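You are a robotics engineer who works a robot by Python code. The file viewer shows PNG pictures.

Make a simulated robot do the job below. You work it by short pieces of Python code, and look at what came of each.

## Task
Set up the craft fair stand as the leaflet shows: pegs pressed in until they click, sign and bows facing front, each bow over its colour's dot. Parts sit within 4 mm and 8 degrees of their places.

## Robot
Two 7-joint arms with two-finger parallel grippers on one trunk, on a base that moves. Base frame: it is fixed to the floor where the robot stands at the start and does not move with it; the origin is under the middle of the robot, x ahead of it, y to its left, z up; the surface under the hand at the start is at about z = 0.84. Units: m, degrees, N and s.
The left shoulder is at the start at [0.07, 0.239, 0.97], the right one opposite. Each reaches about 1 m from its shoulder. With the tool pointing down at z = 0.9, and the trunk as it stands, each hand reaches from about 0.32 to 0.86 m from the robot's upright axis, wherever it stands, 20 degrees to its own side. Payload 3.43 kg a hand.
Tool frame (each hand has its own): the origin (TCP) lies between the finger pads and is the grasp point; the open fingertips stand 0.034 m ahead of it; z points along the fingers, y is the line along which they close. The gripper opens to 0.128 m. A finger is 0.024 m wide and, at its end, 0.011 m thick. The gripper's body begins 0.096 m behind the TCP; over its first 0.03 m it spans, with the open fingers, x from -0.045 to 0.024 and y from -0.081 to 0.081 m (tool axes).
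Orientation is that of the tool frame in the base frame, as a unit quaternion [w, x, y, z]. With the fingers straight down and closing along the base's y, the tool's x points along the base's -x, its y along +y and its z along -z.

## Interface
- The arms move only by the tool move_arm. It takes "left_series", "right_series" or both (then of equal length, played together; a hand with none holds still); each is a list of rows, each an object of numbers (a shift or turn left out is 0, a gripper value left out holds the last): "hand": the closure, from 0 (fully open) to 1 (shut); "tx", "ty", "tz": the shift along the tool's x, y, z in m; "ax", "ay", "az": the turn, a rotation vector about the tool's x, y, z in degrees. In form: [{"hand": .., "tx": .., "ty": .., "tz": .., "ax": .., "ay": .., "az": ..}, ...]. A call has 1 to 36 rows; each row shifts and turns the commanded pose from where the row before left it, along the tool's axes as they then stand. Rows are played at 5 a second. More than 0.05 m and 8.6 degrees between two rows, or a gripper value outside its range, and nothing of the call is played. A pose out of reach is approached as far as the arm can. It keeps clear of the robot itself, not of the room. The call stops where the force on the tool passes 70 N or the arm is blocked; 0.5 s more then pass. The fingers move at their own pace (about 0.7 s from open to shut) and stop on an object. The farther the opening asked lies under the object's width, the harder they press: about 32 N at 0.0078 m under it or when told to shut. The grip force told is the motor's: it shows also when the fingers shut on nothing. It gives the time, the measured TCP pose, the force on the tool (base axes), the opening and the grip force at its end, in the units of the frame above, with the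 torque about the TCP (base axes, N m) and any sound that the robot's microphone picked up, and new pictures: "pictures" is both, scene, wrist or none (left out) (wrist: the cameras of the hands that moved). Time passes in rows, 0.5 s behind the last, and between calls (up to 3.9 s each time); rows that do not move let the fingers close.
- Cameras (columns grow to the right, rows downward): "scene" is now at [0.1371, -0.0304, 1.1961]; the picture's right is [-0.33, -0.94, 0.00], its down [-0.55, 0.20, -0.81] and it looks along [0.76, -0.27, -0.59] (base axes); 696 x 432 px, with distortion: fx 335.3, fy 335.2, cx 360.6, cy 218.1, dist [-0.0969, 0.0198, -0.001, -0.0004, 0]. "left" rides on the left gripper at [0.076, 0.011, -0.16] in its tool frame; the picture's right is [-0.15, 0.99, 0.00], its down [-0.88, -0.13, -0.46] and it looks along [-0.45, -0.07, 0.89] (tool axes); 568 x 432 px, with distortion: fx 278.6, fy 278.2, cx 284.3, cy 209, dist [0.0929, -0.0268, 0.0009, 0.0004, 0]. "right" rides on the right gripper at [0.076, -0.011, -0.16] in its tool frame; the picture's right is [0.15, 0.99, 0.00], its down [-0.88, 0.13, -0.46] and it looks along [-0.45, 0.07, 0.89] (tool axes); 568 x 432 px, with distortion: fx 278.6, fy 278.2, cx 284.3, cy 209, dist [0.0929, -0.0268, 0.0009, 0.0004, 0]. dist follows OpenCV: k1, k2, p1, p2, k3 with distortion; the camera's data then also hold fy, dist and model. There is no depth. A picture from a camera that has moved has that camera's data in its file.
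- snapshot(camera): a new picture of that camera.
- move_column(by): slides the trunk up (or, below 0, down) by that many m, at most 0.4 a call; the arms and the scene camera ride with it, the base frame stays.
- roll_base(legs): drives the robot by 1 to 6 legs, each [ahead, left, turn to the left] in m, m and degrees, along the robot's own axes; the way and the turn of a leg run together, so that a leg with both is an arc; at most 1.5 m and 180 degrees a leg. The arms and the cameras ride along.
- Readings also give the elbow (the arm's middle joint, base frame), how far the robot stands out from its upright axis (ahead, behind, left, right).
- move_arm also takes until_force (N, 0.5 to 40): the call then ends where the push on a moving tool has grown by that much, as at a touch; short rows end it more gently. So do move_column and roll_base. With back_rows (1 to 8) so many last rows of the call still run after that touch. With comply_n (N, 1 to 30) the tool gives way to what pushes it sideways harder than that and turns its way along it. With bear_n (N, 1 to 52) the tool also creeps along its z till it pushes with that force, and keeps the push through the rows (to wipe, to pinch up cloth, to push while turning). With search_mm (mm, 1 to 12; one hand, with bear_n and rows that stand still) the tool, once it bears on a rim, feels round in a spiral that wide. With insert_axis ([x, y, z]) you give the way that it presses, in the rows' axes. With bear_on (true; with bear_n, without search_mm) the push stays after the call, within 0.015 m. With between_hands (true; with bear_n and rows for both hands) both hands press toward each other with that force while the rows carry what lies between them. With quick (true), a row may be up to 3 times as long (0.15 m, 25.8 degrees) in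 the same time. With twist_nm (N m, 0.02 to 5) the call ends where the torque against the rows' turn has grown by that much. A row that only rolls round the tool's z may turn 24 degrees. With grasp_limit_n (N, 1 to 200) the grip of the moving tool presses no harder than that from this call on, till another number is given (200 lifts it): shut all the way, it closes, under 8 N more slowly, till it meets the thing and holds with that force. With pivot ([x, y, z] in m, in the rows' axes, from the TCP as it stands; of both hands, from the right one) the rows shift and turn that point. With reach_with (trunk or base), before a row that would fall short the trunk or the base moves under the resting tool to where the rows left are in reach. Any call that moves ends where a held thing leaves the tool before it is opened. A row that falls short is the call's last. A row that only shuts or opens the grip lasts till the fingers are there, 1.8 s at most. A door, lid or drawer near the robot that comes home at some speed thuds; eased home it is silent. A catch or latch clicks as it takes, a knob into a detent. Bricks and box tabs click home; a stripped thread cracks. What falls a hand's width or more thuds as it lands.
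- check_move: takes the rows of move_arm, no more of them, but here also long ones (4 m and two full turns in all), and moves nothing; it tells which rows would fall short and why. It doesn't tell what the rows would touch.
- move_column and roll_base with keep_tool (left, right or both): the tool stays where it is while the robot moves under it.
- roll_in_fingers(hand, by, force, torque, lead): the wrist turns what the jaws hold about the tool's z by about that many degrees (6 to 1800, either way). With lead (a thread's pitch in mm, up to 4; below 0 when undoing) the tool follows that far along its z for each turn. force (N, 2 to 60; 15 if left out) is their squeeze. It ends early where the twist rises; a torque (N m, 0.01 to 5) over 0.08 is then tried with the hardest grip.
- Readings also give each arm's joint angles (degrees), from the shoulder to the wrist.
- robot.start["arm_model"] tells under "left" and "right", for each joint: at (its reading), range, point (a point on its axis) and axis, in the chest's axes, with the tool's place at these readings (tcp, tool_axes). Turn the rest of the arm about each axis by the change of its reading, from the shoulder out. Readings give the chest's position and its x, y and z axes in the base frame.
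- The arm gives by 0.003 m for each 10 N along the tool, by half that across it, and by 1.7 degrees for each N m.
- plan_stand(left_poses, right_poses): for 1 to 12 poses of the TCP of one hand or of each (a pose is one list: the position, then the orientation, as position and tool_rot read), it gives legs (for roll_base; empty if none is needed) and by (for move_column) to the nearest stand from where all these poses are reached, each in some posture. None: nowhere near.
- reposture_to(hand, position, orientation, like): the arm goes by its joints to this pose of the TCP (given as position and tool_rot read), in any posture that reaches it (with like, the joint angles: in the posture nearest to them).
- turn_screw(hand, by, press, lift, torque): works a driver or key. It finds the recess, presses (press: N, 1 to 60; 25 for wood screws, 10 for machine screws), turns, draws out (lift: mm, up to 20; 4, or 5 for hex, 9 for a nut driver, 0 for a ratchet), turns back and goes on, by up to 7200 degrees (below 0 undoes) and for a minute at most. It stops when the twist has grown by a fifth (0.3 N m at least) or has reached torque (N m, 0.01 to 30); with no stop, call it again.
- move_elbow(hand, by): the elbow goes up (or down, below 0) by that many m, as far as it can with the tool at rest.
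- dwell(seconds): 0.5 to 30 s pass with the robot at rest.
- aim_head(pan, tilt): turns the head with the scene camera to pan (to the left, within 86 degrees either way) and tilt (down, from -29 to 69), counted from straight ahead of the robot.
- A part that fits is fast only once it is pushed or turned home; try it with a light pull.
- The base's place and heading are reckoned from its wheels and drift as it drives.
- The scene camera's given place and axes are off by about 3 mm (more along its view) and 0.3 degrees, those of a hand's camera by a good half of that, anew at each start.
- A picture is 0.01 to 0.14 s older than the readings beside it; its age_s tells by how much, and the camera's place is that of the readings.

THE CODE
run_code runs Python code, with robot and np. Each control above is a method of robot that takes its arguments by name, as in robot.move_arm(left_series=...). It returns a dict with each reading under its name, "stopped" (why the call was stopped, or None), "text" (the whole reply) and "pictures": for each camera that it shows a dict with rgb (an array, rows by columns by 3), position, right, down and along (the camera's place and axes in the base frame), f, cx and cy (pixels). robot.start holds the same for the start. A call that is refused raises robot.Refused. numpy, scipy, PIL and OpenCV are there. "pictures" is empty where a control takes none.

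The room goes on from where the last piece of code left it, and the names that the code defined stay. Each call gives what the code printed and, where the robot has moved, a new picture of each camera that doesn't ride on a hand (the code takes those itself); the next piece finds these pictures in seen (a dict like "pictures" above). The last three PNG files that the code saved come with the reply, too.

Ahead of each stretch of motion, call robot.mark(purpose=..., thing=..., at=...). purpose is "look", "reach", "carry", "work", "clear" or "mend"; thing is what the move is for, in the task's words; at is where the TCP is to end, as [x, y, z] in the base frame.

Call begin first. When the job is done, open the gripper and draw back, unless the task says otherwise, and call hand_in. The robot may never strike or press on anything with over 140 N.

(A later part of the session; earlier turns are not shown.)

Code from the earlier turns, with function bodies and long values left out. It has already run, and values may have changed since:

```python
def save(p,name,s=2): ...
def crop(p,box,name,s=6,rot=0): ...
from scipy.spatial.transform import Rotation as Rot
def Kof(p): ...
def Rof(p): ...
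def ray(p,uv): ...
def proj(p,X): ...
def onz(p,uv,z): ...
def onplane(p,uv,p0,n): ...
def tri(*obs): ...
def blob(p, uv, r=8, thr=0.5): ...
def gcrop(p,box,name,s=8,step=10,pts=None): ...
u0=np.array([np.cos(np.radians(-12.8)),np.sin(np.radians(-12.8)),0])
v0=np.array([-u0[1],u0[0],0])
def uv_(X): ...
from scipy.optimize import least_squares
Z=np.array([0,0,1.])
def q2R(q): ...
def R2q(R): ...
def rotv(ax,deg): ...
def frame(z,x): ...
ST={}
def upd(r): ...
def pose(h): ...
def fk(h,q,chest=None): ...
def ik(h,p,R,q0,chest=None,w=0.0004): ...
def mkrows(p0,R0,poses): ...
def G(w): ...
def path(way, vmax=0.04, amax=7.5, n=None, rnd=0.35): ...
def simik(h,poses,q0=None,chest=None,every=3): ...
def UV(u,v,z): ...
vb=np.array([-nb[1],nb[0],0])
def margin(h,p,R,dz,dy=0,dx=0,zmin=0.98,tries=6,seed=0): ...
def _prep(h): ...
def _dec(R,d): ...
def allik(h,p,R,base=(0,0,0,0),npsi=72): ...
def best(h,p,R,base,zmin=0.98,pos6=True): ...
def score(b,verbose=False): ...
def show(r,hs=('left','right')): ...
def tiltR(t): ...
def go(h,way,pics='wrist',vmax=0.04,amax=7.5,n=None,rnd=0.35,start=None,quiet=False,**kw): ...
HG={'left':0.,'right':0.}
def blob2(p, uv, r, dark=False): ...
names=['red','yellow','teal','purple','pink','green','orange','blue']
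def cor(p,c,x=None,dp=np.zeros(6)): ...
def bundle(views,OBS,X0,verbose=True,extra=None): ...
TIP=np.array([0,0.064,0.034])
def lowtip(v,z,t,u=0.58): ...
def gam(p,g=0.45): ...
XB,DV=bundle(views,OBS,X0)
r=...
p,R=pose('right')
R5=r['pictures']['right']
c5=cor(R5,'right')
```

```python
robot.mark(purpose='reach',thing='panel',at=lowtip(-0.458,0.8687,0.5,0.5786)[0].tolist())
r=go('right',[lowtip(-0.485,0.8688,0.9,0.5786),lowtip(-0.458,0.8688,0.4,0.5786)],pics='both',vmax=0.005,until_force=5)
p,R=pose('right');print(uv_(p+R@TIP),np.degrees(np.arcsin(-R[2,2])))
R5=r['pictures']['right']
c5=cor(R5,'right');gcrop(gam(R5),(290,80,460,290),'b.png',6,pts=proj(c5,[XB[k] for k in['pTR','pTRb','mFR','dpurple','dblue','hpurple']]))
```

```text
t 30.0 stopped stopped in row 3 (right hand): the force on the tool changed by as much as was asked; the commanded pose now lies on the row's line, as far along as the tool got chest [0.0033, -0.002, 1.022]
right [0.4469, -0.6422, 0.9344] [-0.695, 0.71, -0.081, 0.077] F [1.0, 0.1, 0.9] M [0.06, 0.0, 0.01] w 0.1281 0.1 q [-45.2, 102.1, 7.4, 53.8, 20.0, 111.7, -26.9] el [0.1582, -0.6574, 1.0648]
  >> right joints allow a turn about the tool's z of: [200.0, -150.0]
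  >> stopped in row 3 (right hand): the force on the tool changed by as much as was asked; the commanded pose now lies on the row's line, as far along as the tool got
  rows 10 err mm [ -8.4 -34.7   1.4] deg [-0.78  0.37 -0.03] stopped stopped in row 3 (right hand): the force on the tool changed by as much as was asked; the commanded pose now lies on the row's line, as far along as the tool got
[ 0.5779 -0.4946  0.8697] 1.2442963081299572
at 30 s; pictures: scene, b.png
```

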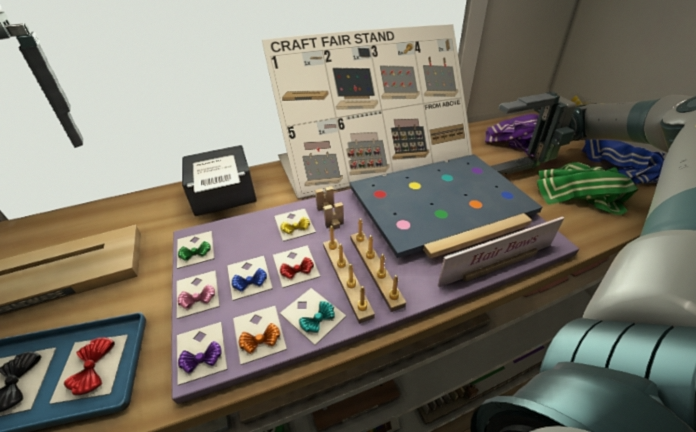

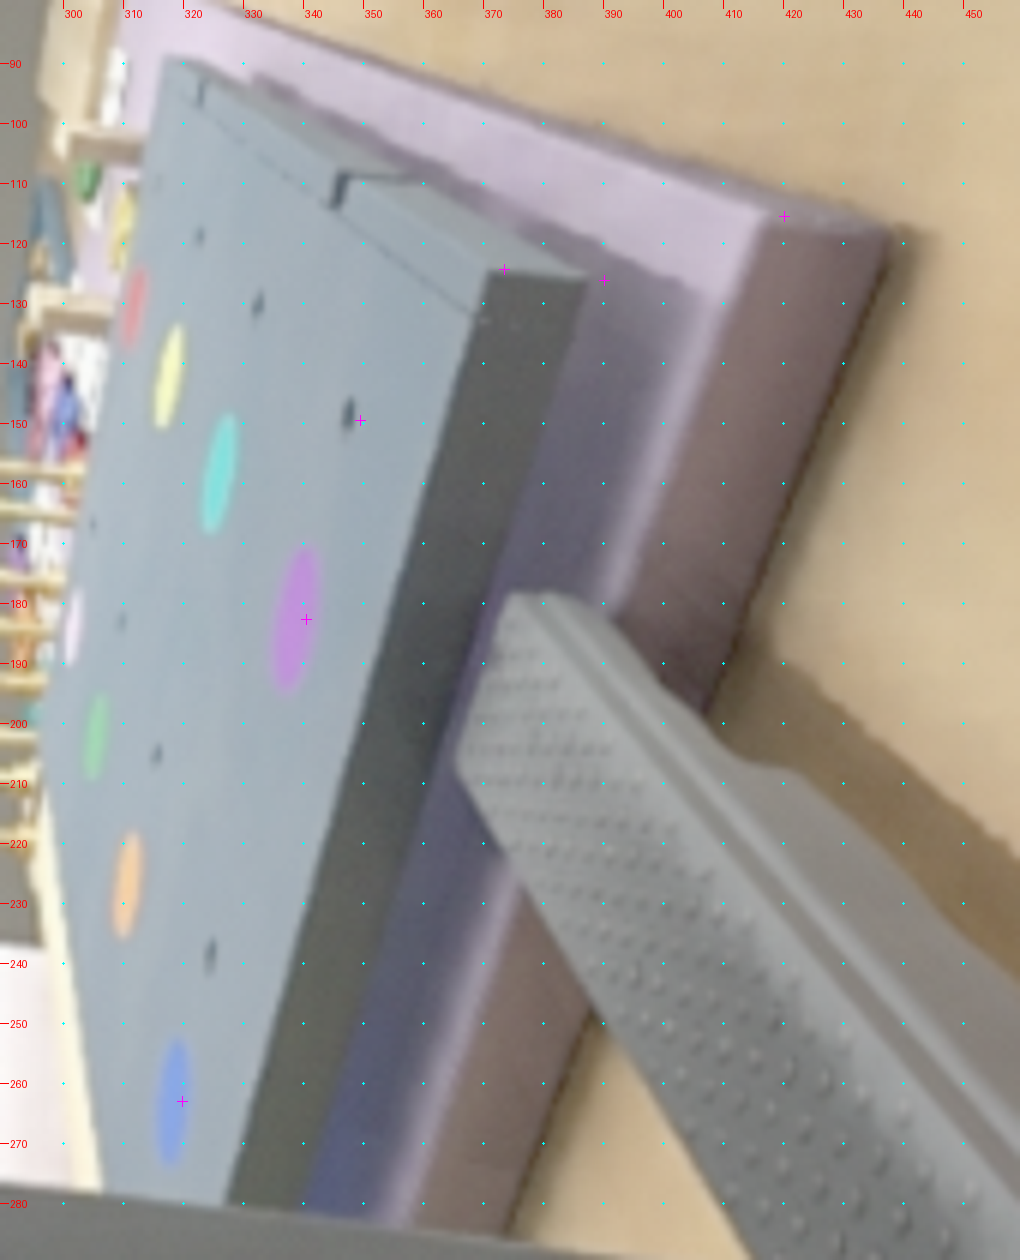

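```python
robot.mark(purpose='reach',thing='panel',at=(pose('right')[0]+0.008*v0).tolist())
rows=[{'tz':0},{'tz':0},{'tz':0}]+[{'tz':0.002}]*4
try:
    r=upd(robot.move_arm(right_series=rows,bear_n=2.5,insert_axis=[0,1,0],pictures='wrist'));show(r,('right',))
    p,R=pose('right');print(uv_(p+R@TIP),np.degrees(np.arcsin(-R[2,2])))
    R5=r['pictures']['right']
    c5=cor(R5,'right');gcrop(gam(R5),(290,80,460,290),'b.png',6,pts=proj(c5,[XB[k] for k in['pTR','pTRb','mFR','dpurple','dblue','hpurple']]))
except robot.Refused as e: print('refused',e)
```

```text
t 32.1 stopped None chest [0.0028, -0.0022, 1.022]
right [0.4492, -0.637, 0.9348] [-0.693, 0.712, -0.082, 0.079] F [-1.1, -3.6, 3.9] M [-0.17, 0.02, -0.03] w 0.1274 0.0 q [-42.4, 101.5, 6.4, 55.7, 18.5, 109.9, -26.4] el [0.155, -0.6599, 1.0646]
  >> right joints allow a turn about the tool's z of: [210.0, -150.0]
[ 0.5792 -0.4894  0.8699] 1.5571303729250194
at 32 s; pictures: scene, b.png
```

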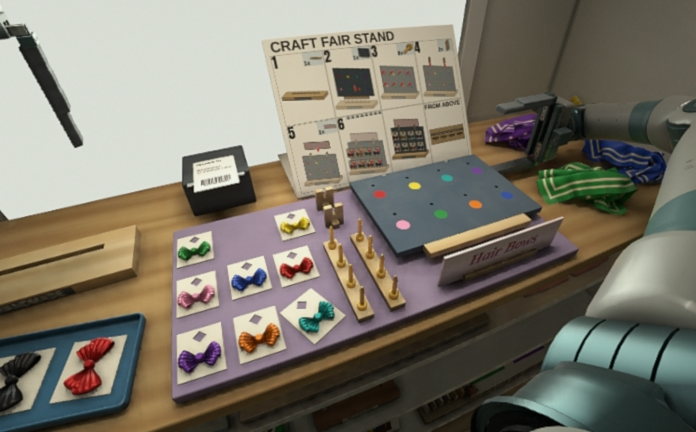

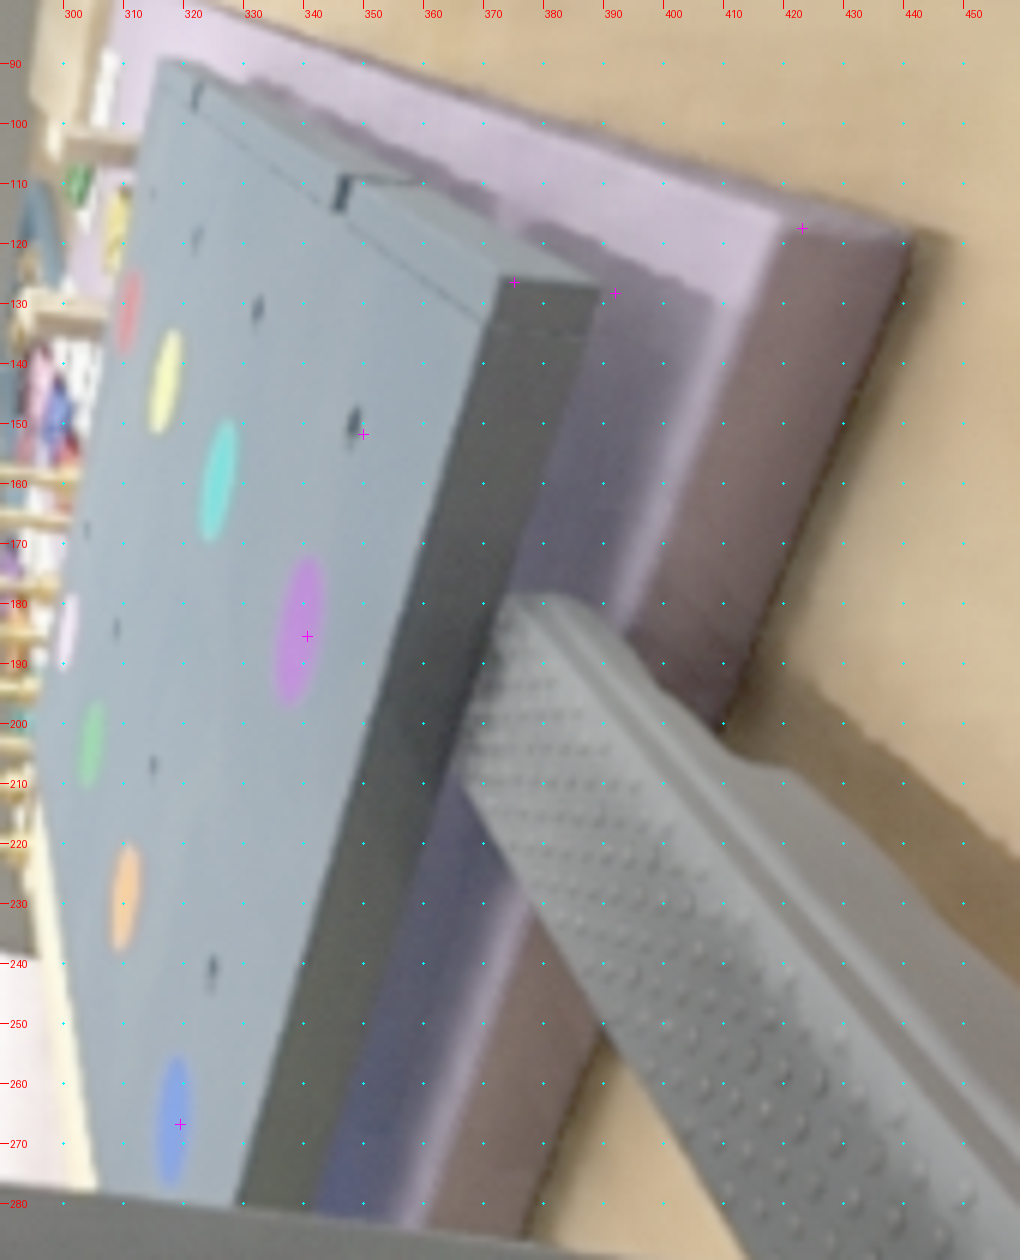

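```python
robot.mark(purpose='reach',thing='panel',at=(pose('right')[0]+0.032*v0).tolist())
rows=[{'tz':0.0032,'ax':0.25 if i<5 else 0} for i in range(10)]
r=upd(robot.move_arm(right_series=rows,bear_n=1.5,insert_axis=[0,1,0],pivot=[0,0.075,0.034],pictures='both'));show(r,('right',))
p,R=pose('right');print(uv_(p+R@TIP),np.degrees(np.arcsin(-R[2,2])))
R5=r['pictures']['right']
c5=cor(R5,'right');gcrop(gam(R5),(290,80,480,290),'b.png',6,pts=proj(c5,[XB[k] for k in['pTR','pTRb','mFR','dpurple','dblue','hpurple']]))
```

```text
t 34.5 stopped None chest [0.003, -0.0022, 1.022]
right [0.456, -0.6058, 0.9339] [-0.7, 0.705, -0.078, 0.081] F [-0.9, -1.8, 2.8] M [-0.12, 0.0, 0.0] w 0.1278 0.0 q [-34.5, 99.2, 4.0, 63.7, 15.5, 103.5, -24.7] el [0.1377, -0.6643, 1.0609]
  >> right joints allow a turn about the tool's z of: [220.0, -150.0]
[ 0.5793 -0.4561  0.8697] 0.37529929584501187
at 35 s; pictures: scene, b.png
```

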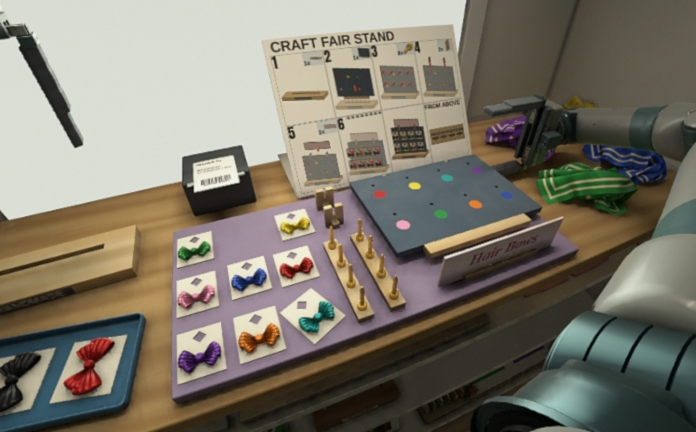

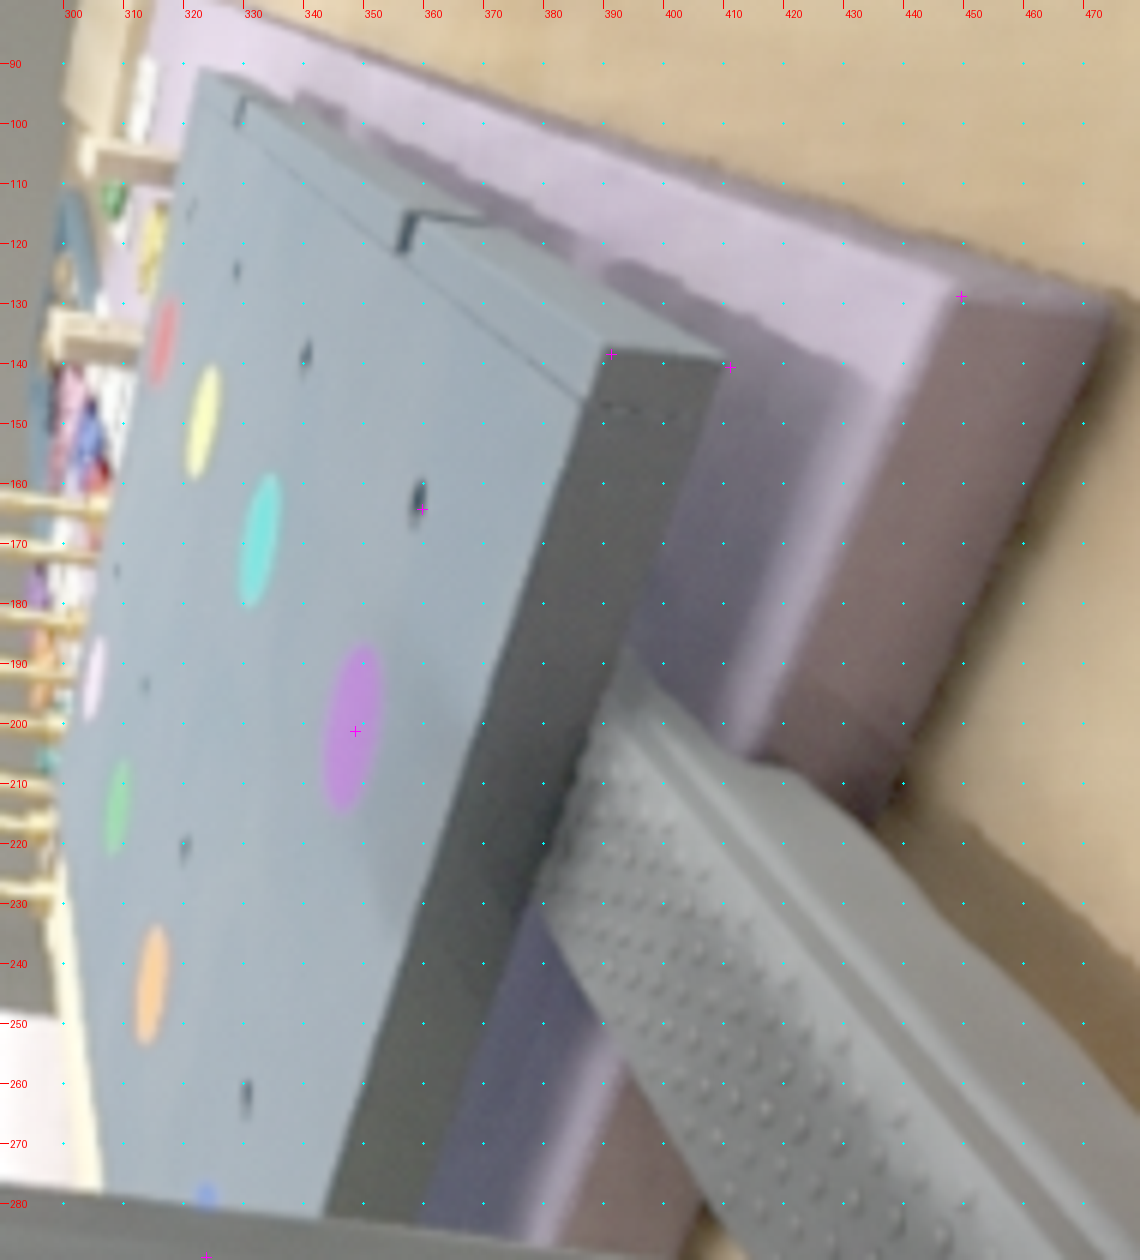

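```python
p0,R0=pose('right');c0=p0+R0@np.array([0,0.064,0.015])
ps=[];N=9
for i in range(1,N+1):
    s=i/N;t=14*s;w=0.128-(0.128-0.012)*s
    R=rotv(u0,-t)@R0;c=c0+0.22*np.sin(np.radians(t))*Z+0.22*(1-np.cos(np.radians(t)))*v0
    ps.append((c-R@np.array([0,w/2,0.015]),R,G(w) if i<N else 1.0))
ps+=[ps[-1]]*2
rows=mkrows(p0,R0,ps)
t=robot.check_move(right_series=rows)['text'];print(t)
if 'every row' in t:
    robot.mark(purpose='reach',thing='panel',at=ps[-1][0].tolist())
    r=upd(robot.move_arm(right_series=rows,pictures='both'));HG['right']=1.0;show(r,('right',))
    R6=r['pictures']['right'];S8=r['pictures']['scene'];save(R6,'a.png',2);gcrop(S8,(300,60,696,320),'b.png',4,step=1000)
```

```text
every row is in reach
t 37.6 stopped None chest [0.0033, -0.0024, 1.022]
right [0.4579, -0.5981, 0.9309] [-0.615, 0.78, -0.089, 0.07] F [-0.3, -1.0, 0.3] M [0.17, -0.1, -0.06] w 0.0118 31.9 q [-15.2, 101.3, -10.1, 69.0, 3.8, 95.6, -21.5] el [0.1206, -0.6614, 1.0885]
  >> right joints allow a turn about the tool's z of: [230.0, -190.0]
at 38 s; pictures: scene, a.png, b.png
```

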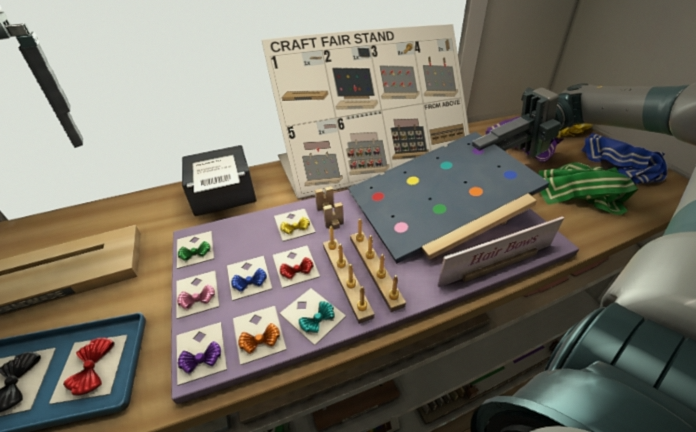

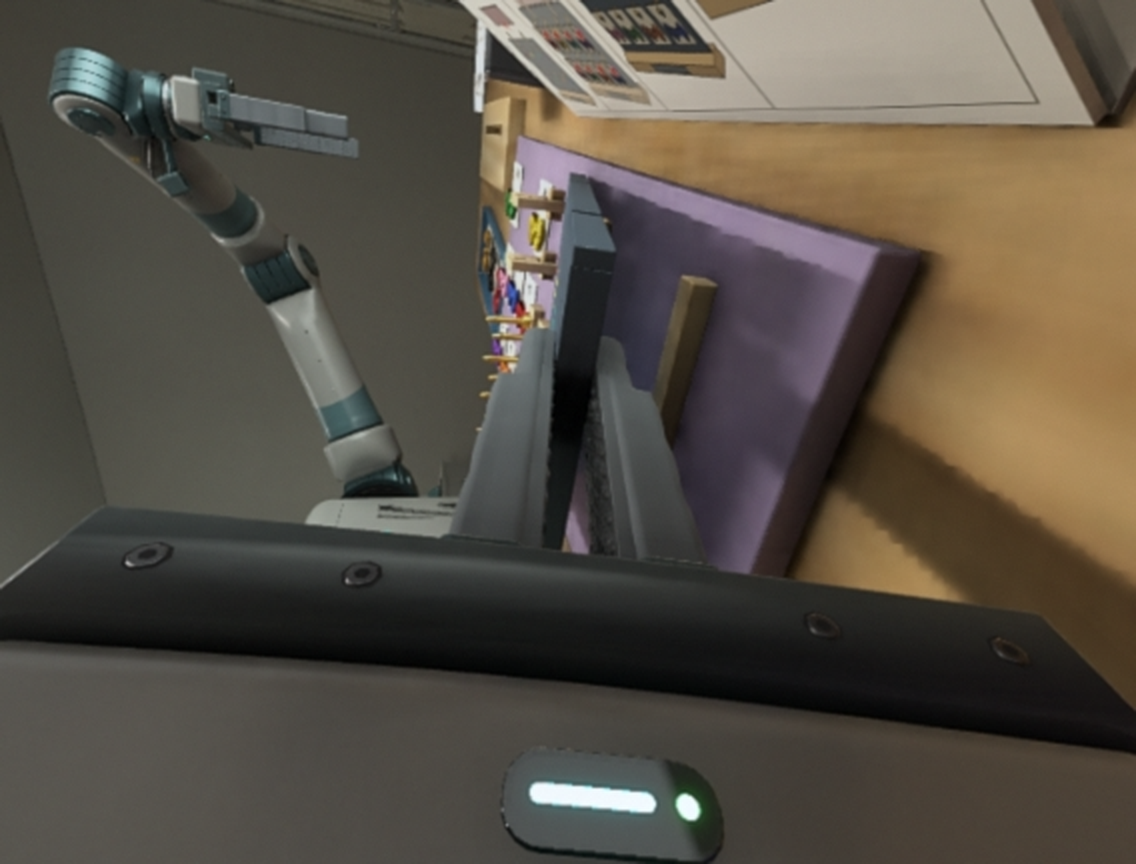

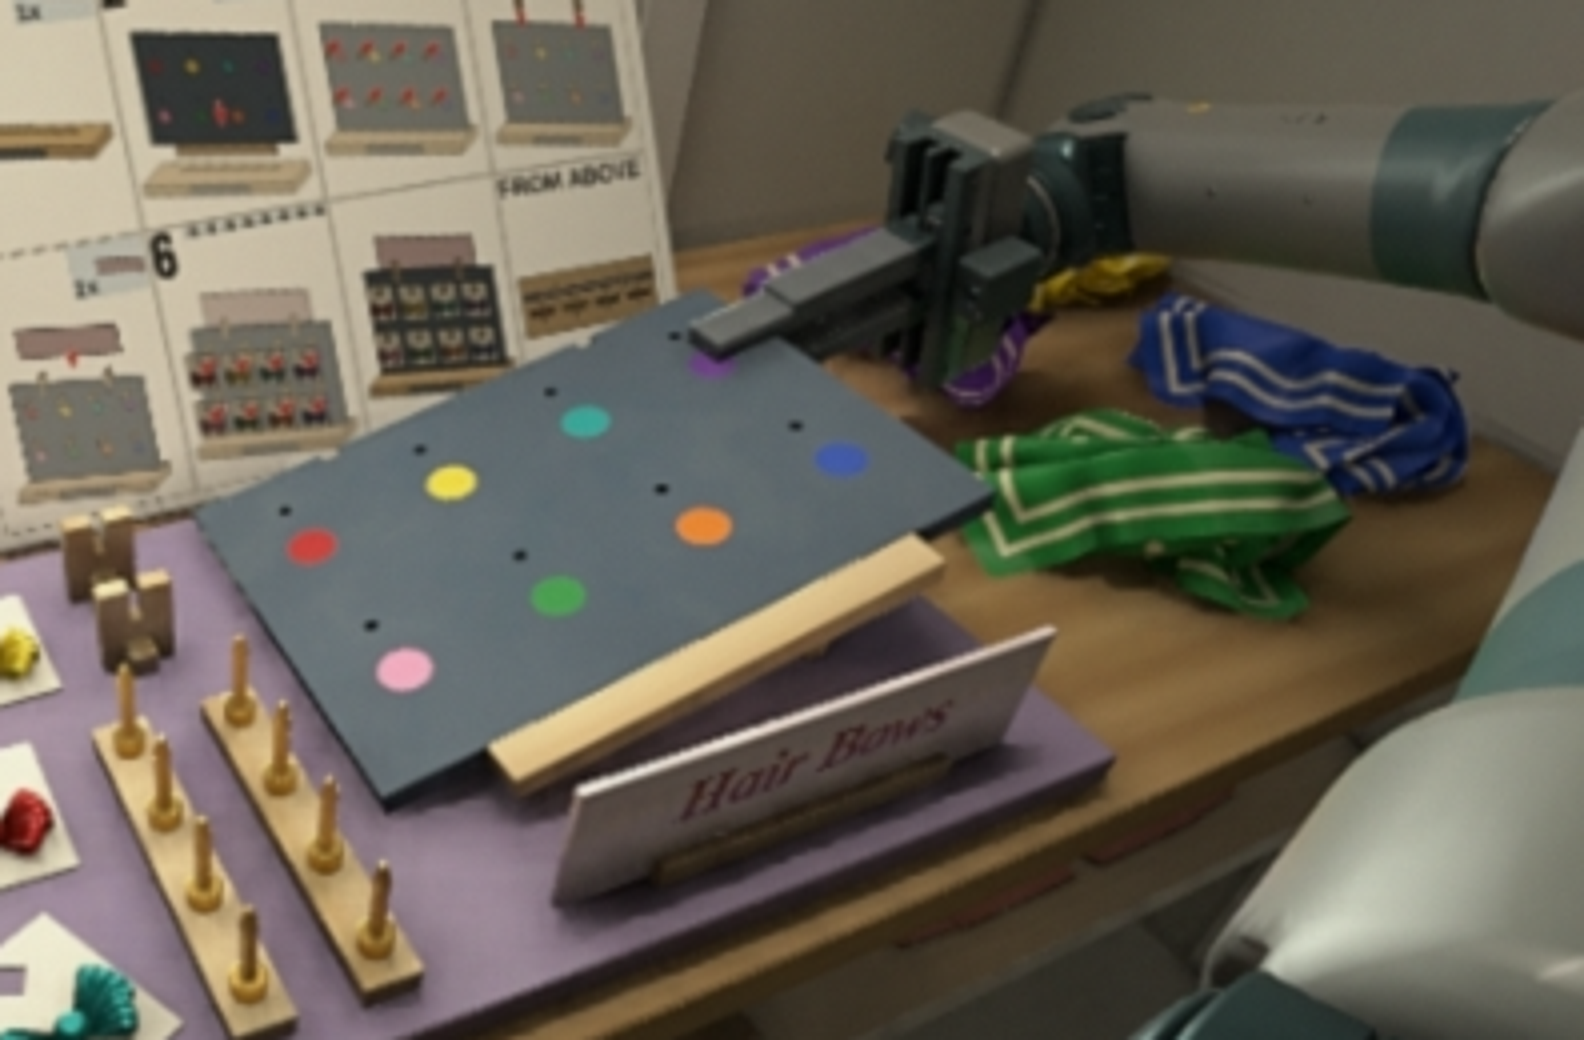

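```python
robot.mark(purpose='carry',thing='panel',at=(pose('right')[0]+0.28*Z).tolist())
r=upd(robot.move_column(by=0.28));show(r)
R7=robot.snapshot(camera='right')['pictures']['right'];S9=robot.snapshot(camera='scene')['pictures']['scene']
save(R7,'a.png',2)
```

```text
t 41.5 stopped None chest [0.0048, -0.0034, 1.3012]
left [0.6351, 0.1022, 1.3636] [-0.001, 0.0, 1.0, 0.0] F [0.3, -0.4, -0.4] M [-0.01, 0.03, 0.0] w 0.1279 0.0 q [113.7, 20.4, -81.7, 74.9, -71.7, 111.0, -120.4] el [0.4451, 0.3605, 1.4721]
right [0.4589, -0.5983, 1.21] [-0.611, 0.784, -0.088, 0.068] F [0.0, -0.3, -4.6] M [-0.58, -0.11, -0.01] w 0.0118 32.6 q [-15.5, 101.8, -10.3, 69.0, 3.9, 95.6, -21.8] el [0.1232, -0.6576, 1.3727]
at 42 s; pictures: scene, a.png
```

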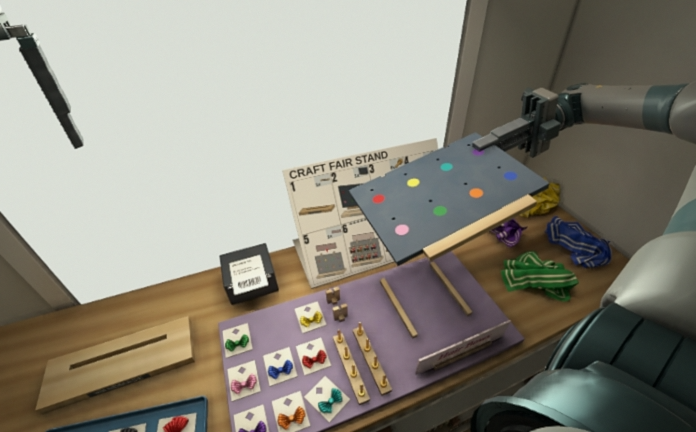

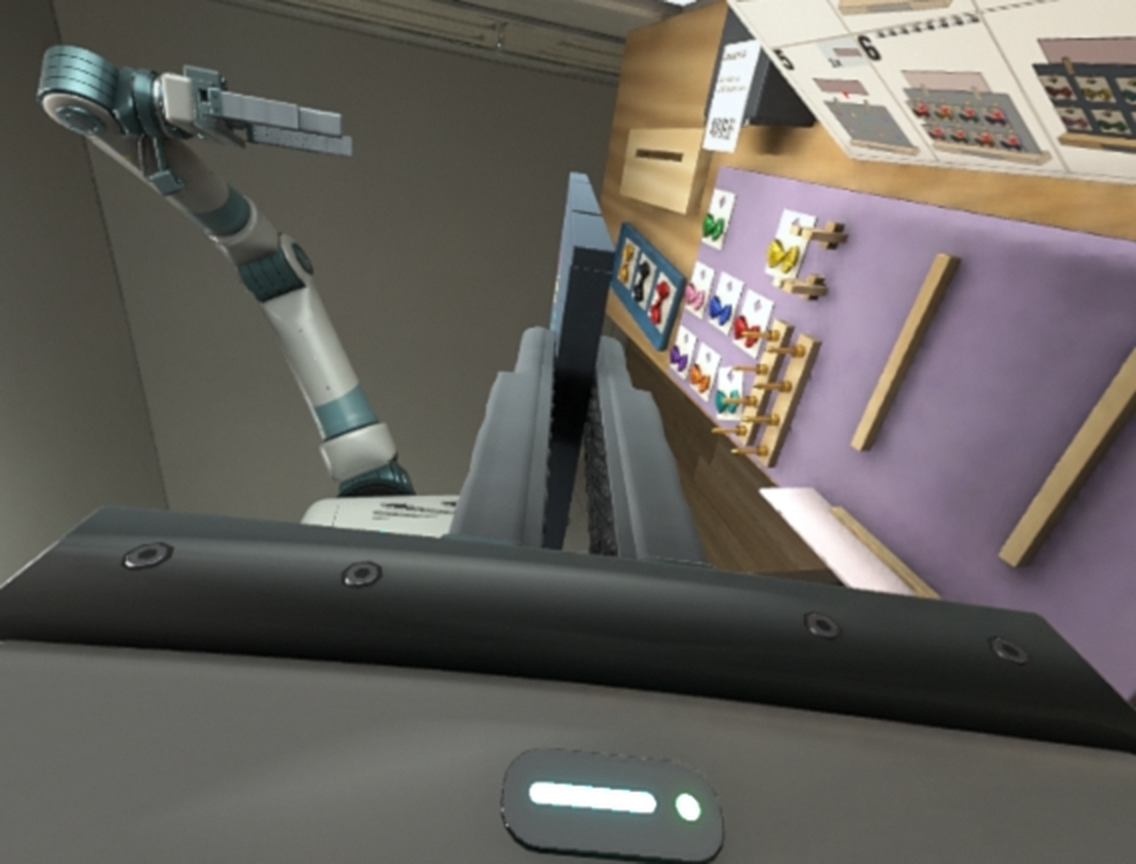

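```python
# panel in tool frame (nominal): x up the panel, z along its length
pan_t=np.array([[x,0,z] for x in(0.048,-0.172) for z in(-0.003,0.287)])
Rt=frame(rotv(Z,8)@vb,Z);pt=np.array([0.62,-0.17,1.16])
Q,el,mg=allik('right',pt,Rt,(0,0,0,0.331))
for i in np.where(mg>15)[0]: print(np.round(Q[i]),np.round(el[i],2),round(mg[i]))
```

```text
[  94.   53. -120.   92.   23.   54. -123.] [ 0.35 -0.56  1.31] 27
[  89.   55. -112.   92.   17.   53. -118.] [ 0.34 -0.57  1.29] 35
[  84.   56. -104.   92.   11.   52. -114.] [ 0.34 -0.57  1.27] 43
[  79.   56.  -95.   92.    5.   52. -109.] [ 0.33 -0.58  1.25] 52
[  73.   56.  -87.   92.   -1.   51. -103.] [ 0.32 -0.58  1.23] 52
[ 67.  56. -78.  92.  -8.  52. -98.] [ 0.32 -0.57  1.21] 52
[ 62.  55. -70.  92. -14.  52. -93.] [ 0.31 -0.57  1.18] 52
[ 57.  54. -62.  92. -20.  54. -89.] [ 0.31 -0.57  1.16] 52
[ 52.  52. -55.  92. -25.  55. -84.] [ 0.31 -0.56  1.14] 52
[ 49.  50. -48.  92. -31.  57. -80.] [ 0.31 -0.55  1.12] 52
[ 45.  48. -41.  92. -36.  59. -76.] [ 0.3  -0.54  1.11] 52
[ 42.  45. -35.  92. -41.  62. -72.] [ 0.3  -0.53  1.09] 52
[ 40.  42. -30.  92. -45.  64. -69.] [ 0.3  -0.52  1.07] 51
[ 38.  40. -25.  92. -49.  67. -66.] [ 0.3  -0.5   1.05] 48
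[ 36.  37. -20.  92. -53.  70. -64.] [ 0.3  -0.49  1.04] 45
[ 35.  34. -15.  92. -57.  74. -61.] [ 0.3  -0.47  1.03] 41
[ 34.  31. -11.  92. -61.  77. -59.] [ 0.31 -0.45  1.01] 38
[ 34.  27.  -7.  92. -64.  80. -57.] [ 0.31 -0.43  1.  ] 35
[ 33.  24.  -3.  92. -67.  84. -56.] [ 0.31 -0.41  0.99] 31
[ 33.  21.   1.  92. -70.  88. -54.] [ 0.32 -0.39  0.99] 27
[ 34.  18.   5.  92. -74.  92. -53.] [ 0.32 -0.37  0.98] 23
[ 34.  15.   8.  92. -77.  95. -52.] [ 0.33 -0.35  0.98] 20
[ 35.  12.  12.  92. -79.  99. -51.] [ 0.33 -0.33  0.98] 16
[  99.   51. -127.   92.   28.   56. -127.] [ 0.36 -0.56  1.33] 20
[ 45.  48. -41.  92. 144. -59. 104.] [ 0.3  -0.54  1.11] 20
[ 42.  45. -35.  92. 139. -62. 108.] [ 0.3  -0.53  1.09] 25
[ 40.  42. -30.  92. 135. -64. 111.] [ 0.3  -0.52  1.07] 29
[ 38.  40. -25.  92. 131. -67. 114.] [ 0.3  -0.5   1.05] 33
[ 36.  37. -20.  92. 127. -70. 116.] [ 0.3  -0.49  1.04] 37
[ 35.  34. -15.  92. 123. -74. 119.] [ 0.3  -0.47  1.03] 41
[ 34.  31. -11.  92. 119. -77. 121.] [ 0.31 -0.45  1.01] 38
[ 34.  27.  -7.  92. 116. -80. 123.] [ 0.31 -0.43  1.  ] 35
[ 33.  24.  -3.  92. 113. -84. 124.] [ 0.31 -0.41  0.99] 31
[ 33.  21.   1.  92. 110. -88. 126.] [ 0.32 -0.39  0.99] 27
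[ 34.  18.   5.  92. 106. -92. 127.] [ 0.32 -0.37  0.98] 23
[ 34.  15.   8.  92. 103. -95. 128.] [ 0.33 -0.35  0.98] 20
[ 35.  12.  12.  92. 101. -99. 129.] [ 0.33 -0.33  0.98] 16
at 42 s; pictures: none, as the robot has not moved
```

```python
qa=np.array(ST['right_joint angles']);qb=np.array([62,55,-70,92,-14,52,-93.])
for s in np.linspace(0,1,9):
    p,R,pts=fk('right',qa+(qb-qa)*s);c=p+pan_t@R.T
    print(round(s,2),np.round(p,2),'z',np.round(R[:,2],2),'x',np.round(R[:,0],2),'min',np.round(c.min(0),2),'max',np.round(c.max(0),2),'el',np.round(pts[3],2),'wr',np.round(pts[5],2))
```

```text
0.0 [ 0.46 -0.6   1.21] z [ 0.22  0.95 -0.24] x [ 0.98 -0.22  0.  ] min [ 0.29 -0.61  1.14] max [ 0.56 -0.29  1.21] el [ 0.12 -0.66  1.37] wr [ 0.4  -0.82  1.27]
0.12 [ 0.46 -0.59  1.18] z [ 0.28  0.94 -0.19] x [ 0.95 -0.25  0.17] min [ 0.29 -0.61  1.09] max [ 0.59 -0.28  1.19] el [ 0.11 -0.67  1.33] wr [ 0.39 -0.81  1.22]
0.25 [ 0.47 -0.57  1.14] z [ 0.32  0.94 -0.14] x [ 0.91 -0.26  0.33] min [ 0.32 -0.58  1.05] max [ 0.61 -0.26  1.16] el [ 0.1  -0.67  1.29] wr [ 0.4  -0.79  1.17]
0.38 [ 0.5  -0.53  1.11] z [ 0.33  0.94 -0.08] x [ 0.84 -0.25  0.49] min [ 0.35 -0.55  1.01] max [ 0.63 -0.22  1.14] el [ 0.11 -0.67  1.25] wr [ 0.42 -0.75  1.13]
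0.5 [ 0.53 -0.48  1.1 ] z [ 0.32  0.95 -0.03] x [ 0.74 -0.22  0.63] min [ 0.4  -0.49  0.98] max [ 0.65 -0.17  1.13] el [ 0.14 -0.66  1.21] wr [ 0.45 -0.7   1.1 ]
0.62 [ 0.56 -0.41  1.09] z [0.27 0.96 0.  ] x [ 0.61 -0.18  0.77] min [ 0.46 -0.42  0.96] max [ 0.67 -0.1   1.13] el [ 0.17 -0.64  1.19] wr [ 0.5  -0.64  1.09]
0.75 [ 0.59 -0.34  1.1 ] z [0.21 0.98 0.02] x [ 0.45 -0.12  0.89] min [ 0.51 -0.34  0.95] max [ 0.68 -0.04  1.15] el [ 0.22 -0.62  1.17] wr [ 0.54 -0.57  1.1 ]
0.88 [ 0.61 -0.26  1.13] z [0.14 0.99 0.02] x [ 0.24 -0.06  0.97] min [ 0.57 -0.26  0.96] max [0.67 0.04 1.18] el [ 0.27 -0.6   1.17] wr [ 0.58 -0.49  1.12]
1.0 [ 0.62 -0.17  1.16] z [ 0.06  1.   -0.01] x [0.01 0.   1.  ] min [ 0.62 -0.18  0.98] max [0.64 0.11 1.2 ] el [ 0.32 -0.58  1.18] wr [ 0.61 -0.41  1.16]
at 42 s; pictures: none, as the robot has not moved
```

```python
pt=np.array([0.62,-0.17,1.19])
robot.mark(purpose='carry',thing='panel',at=pt.tolist())
r=upd(robot.reposture_to(hand='right',position=pt.tolist(),orientation=R2q(Rt),like=[68,55,-76,92,-10,52,-96]));show(r)
R8=robot.snapshot(camera='right')['pictures']['right'];S10=robot.snapshot(camera='scene')['pictures']['scene']
save(R8,'a.png',2)
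```

```text
t 46.4 stopped None chest [0.0058, -0.0013, 1.3026]
left [0.6353, 0.1026, 1.365] [-0.001, 0.0, 1.0, 0.0] F [-0.4, -0.4, 0.1] M [-0.01, -0.01, -0.03] w 0.1279 0.0 q [113.5, 20.2, -81.2, 75.2, -72.0, 111.3, -120.0] el [0.447, 0.3574, 1.4717]
right [0.6191, -0.1692, 1.189] [-0.49, 0.512, 0.486, 0.511] F [-0.2, -0.5, -3.8] M [-0.53, -0.01, -0.03] w 0.0119 31.5 q [70.6, 57.1, -78.8, 95.2, -7.0, 49.9, -95.5] el [0.3183, -0.5802, 1.2239]
at 46 s; pictures: scene, a.png
```

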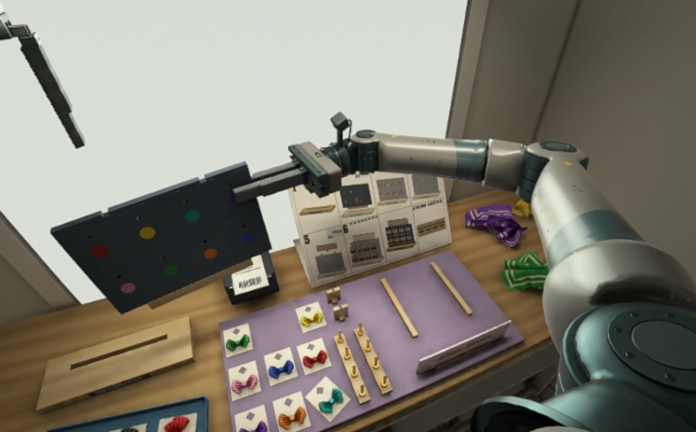

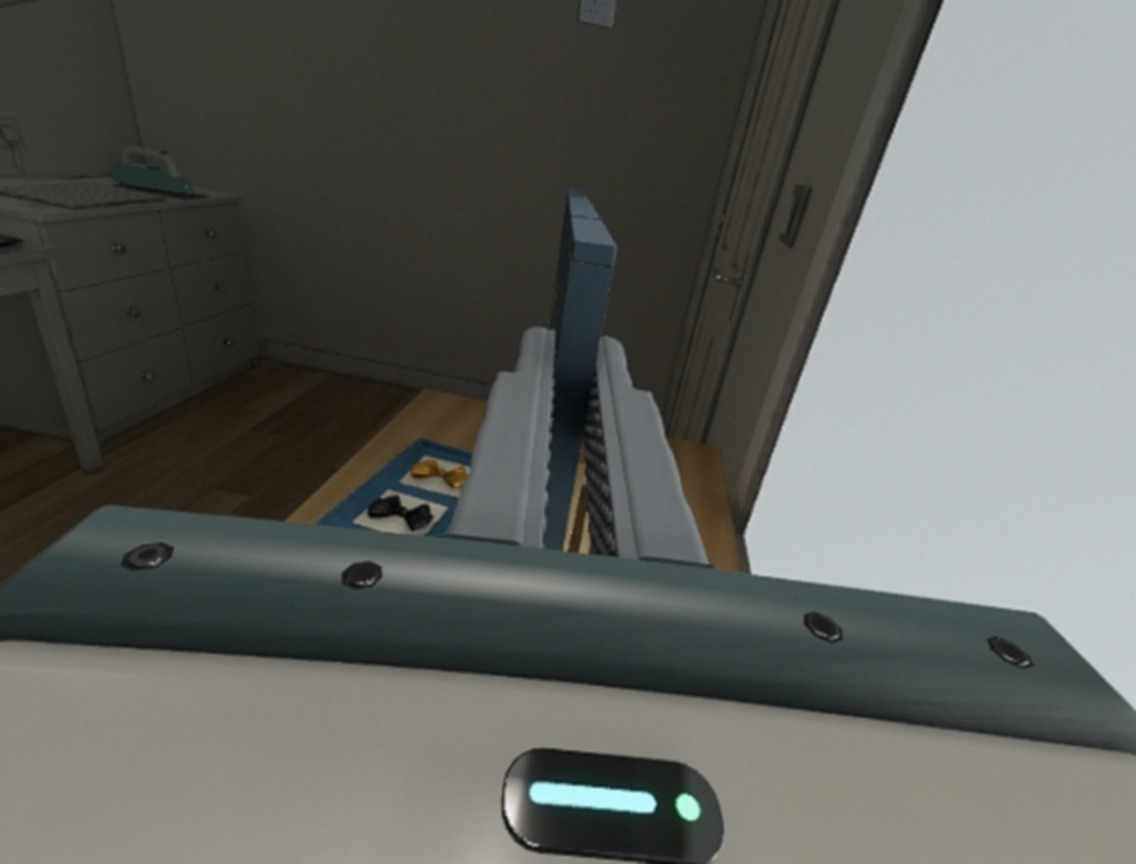

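```python
# panel model: origin bottom centre of the front face; a = left (+), h = up, d = depth (into the board)
PM={}
for i,k in enumerate(names):
    a=0.108-0.072*(i%4);hh=0.172 if i<4 else 0.082
    PM['h'+k]=np.array([0,a,hh]);PM['d'+k]=np.array([0,a,hh-0.030])
print([ (k,np.round([XB[k]@u0-0.4276,XB[k]@v0+0.3482],4)) for k in('hred','hpurple','hpink','hblue','dred','dblue')])
def findpanel(p,T,skip=(),holes=False,tol=5):
    ob=[]
    for k,m in PM.items():
        if k in skip or (k[0]=='h' and not holes): continue
        X=T[0]+T[1]@m;dist=(X-p['position'])@p['along']
        if dist<0.05: continue
        uv=proj(p,X)[0];sc=p['f']/dist
        c=blob2(p,uv,sc*(0.0065 if k[0]=='h' else 0.0155),dark=k[0]=='h')
        if c is not None and np.linalg.norm(c-uv)<tol: ob.append((k,c))
    return ob
def fitT(obs,T,w=(0.02,0.1),verbose=True):
    def f(x):
        t=T[0]+x[:3];R=Rot.from_rotvec(x[3:]).as_matrix()@T[1]
        return np.r_[np.concatenate([(proj(p,t+R@(PM[k] if isinstance(k,str) else k))[0]-c)/0.4 for p,k,c in obs]),x[:3]/w[0],x[3:]/w[1]]
    s=least_squares(f,np.zeros(6),loss='soft_l1',x_scale=0.001)
    e=f(s.x)[:-6]*0.4
    if verbose: print('fit n',len(obs),'rms px',np.sqrt((e**2).mean()).round(2),'max',abs(e).max().round(2),'sd',np.round(np.sqrt(np.diag(np.linalg.inv(s.jac.T@s.jac)))*[1000,1000,1000,57,57,57],2))
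    return T[0]+s.x[:3],Rot.from_rotvec(s.x[3:]).as_matrix()@T[1]
def eul(R): return np.round(Rot.from_matrix(R).as_euler('ZYX',degrees=True),2)
R8b=robot.snapshot(camera='right')['pictures']['right']
gcrop(R8,(260,85,330,145),'a.png',12);gcrop(R8b,(260,85,330,145),'b.png',12)
p,R=pose('right')
Tp=(p+R@np.array([-0.152,-0.006,0.142]),np.array([R[:,1],R[:,2],R[:,0]]).T)
c10=cor(S10,'scene')
ob=[('d'+k,blob2(S10,a,9)) for k,a in {'red':(99,251),'yellow':(148,233),'teal':(192,216),'pink':(127,288),'green':(170,270),'orange':(210,253),'blue':(247,238)}.items()]
Tp=fitT([(c10,k,c) for k,c in ob],Tp);print(Tp[0],eul(Tp[1]),'in tool',R.T@(Tp[0]-p),eul(np.array([R[:,1],R[:,2],R[:,0]])@Tp[1]))
```

```text
[('hred', array([0.172 , 0.1081])), ('hpurple', array([ 0.1721, -0.1082])), ('hpink', array([0.0818, 0.1083])), ('hblue', array([ 0.0818, -0.108 ])), ('dred', array([0.1418, 0.1082])), ('dblue', array([ 0.0515, -0.108 ]))]
fit n 7 rms px 0.03 max 0.05 sd [1.52 0.49 1.27 0.28 0.59 0.45]
[ 0.6194 -0.0316  1.0326] [-2.82  0.46 -2.25] in tool [-0.1568 -0.0054  0.137 ] [-0.13  0.17 -2.41]
at 46 s; pictures: a.png, b.png
```

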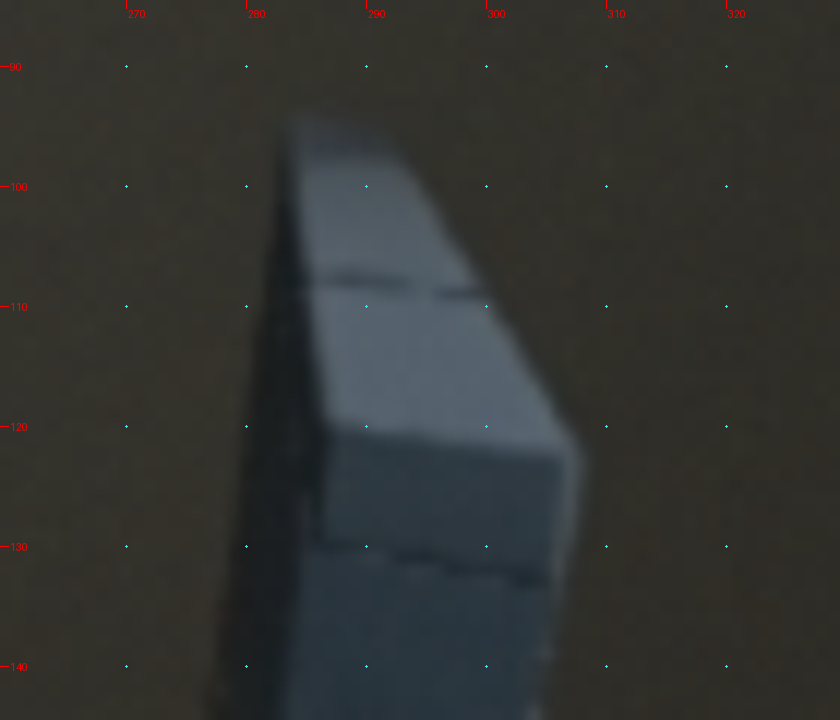

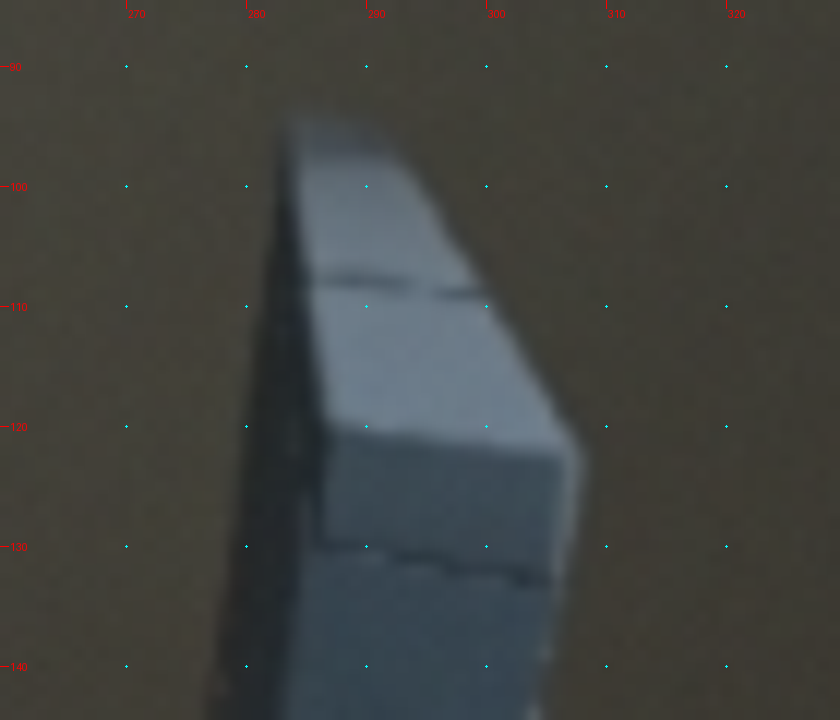

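```python
robot.mark(purpose='carry',thing='panel',at=[0.56,0.015,1.19])
r=upd(robot.roll_base(legs=[[-0.049,0.269,-8]]));show(r);print(r['robot x, y, heading'])
r=upd(robot.aim_head(pan=-8,tilt=48));S11=r['pictures']['scene'];save(S11,'a.png',3)
R9=robot.snapshot(camera='right')['pictures']['right'];L3=robot.snapshot(camera='left')['pictures']['left']
gcrop(R9,(260,85,330,145),'b.png',12);save(L3,'c.png',2)
```

```text
t 49.2 stopped None chest [-0.0246, 0.2716, 1.3033]
left [0.613, 0.2903, 1.3656] [0.0, 0.069, 0.998, 0.0] F [0.4, -0.6, 0.3] M [0.03, 0.0, 0.02] w 0.1279 0.0 q [113.5, 20.2, -81.2, 75.1, -72.0, 111.3, -120.0] el [0.4624, 0.5665, 1.471]
right [0.5597, 0.0216, 1.1894] [-0.452, 0.544, 0.45, 0.544] F [0.4, -0.3, -3.7] M [-0.51, 0.12, 0.01] w 0.0118 31.9 q [70.7, 57.1, -78.7, 95.2, -7.3, 49.9, -95.5] el [0.2049, -0.3447, 1.2224]
[-0.0279, 0.2765, -7.8]
at 50 s; pictures: scene, b.png, c.png
```

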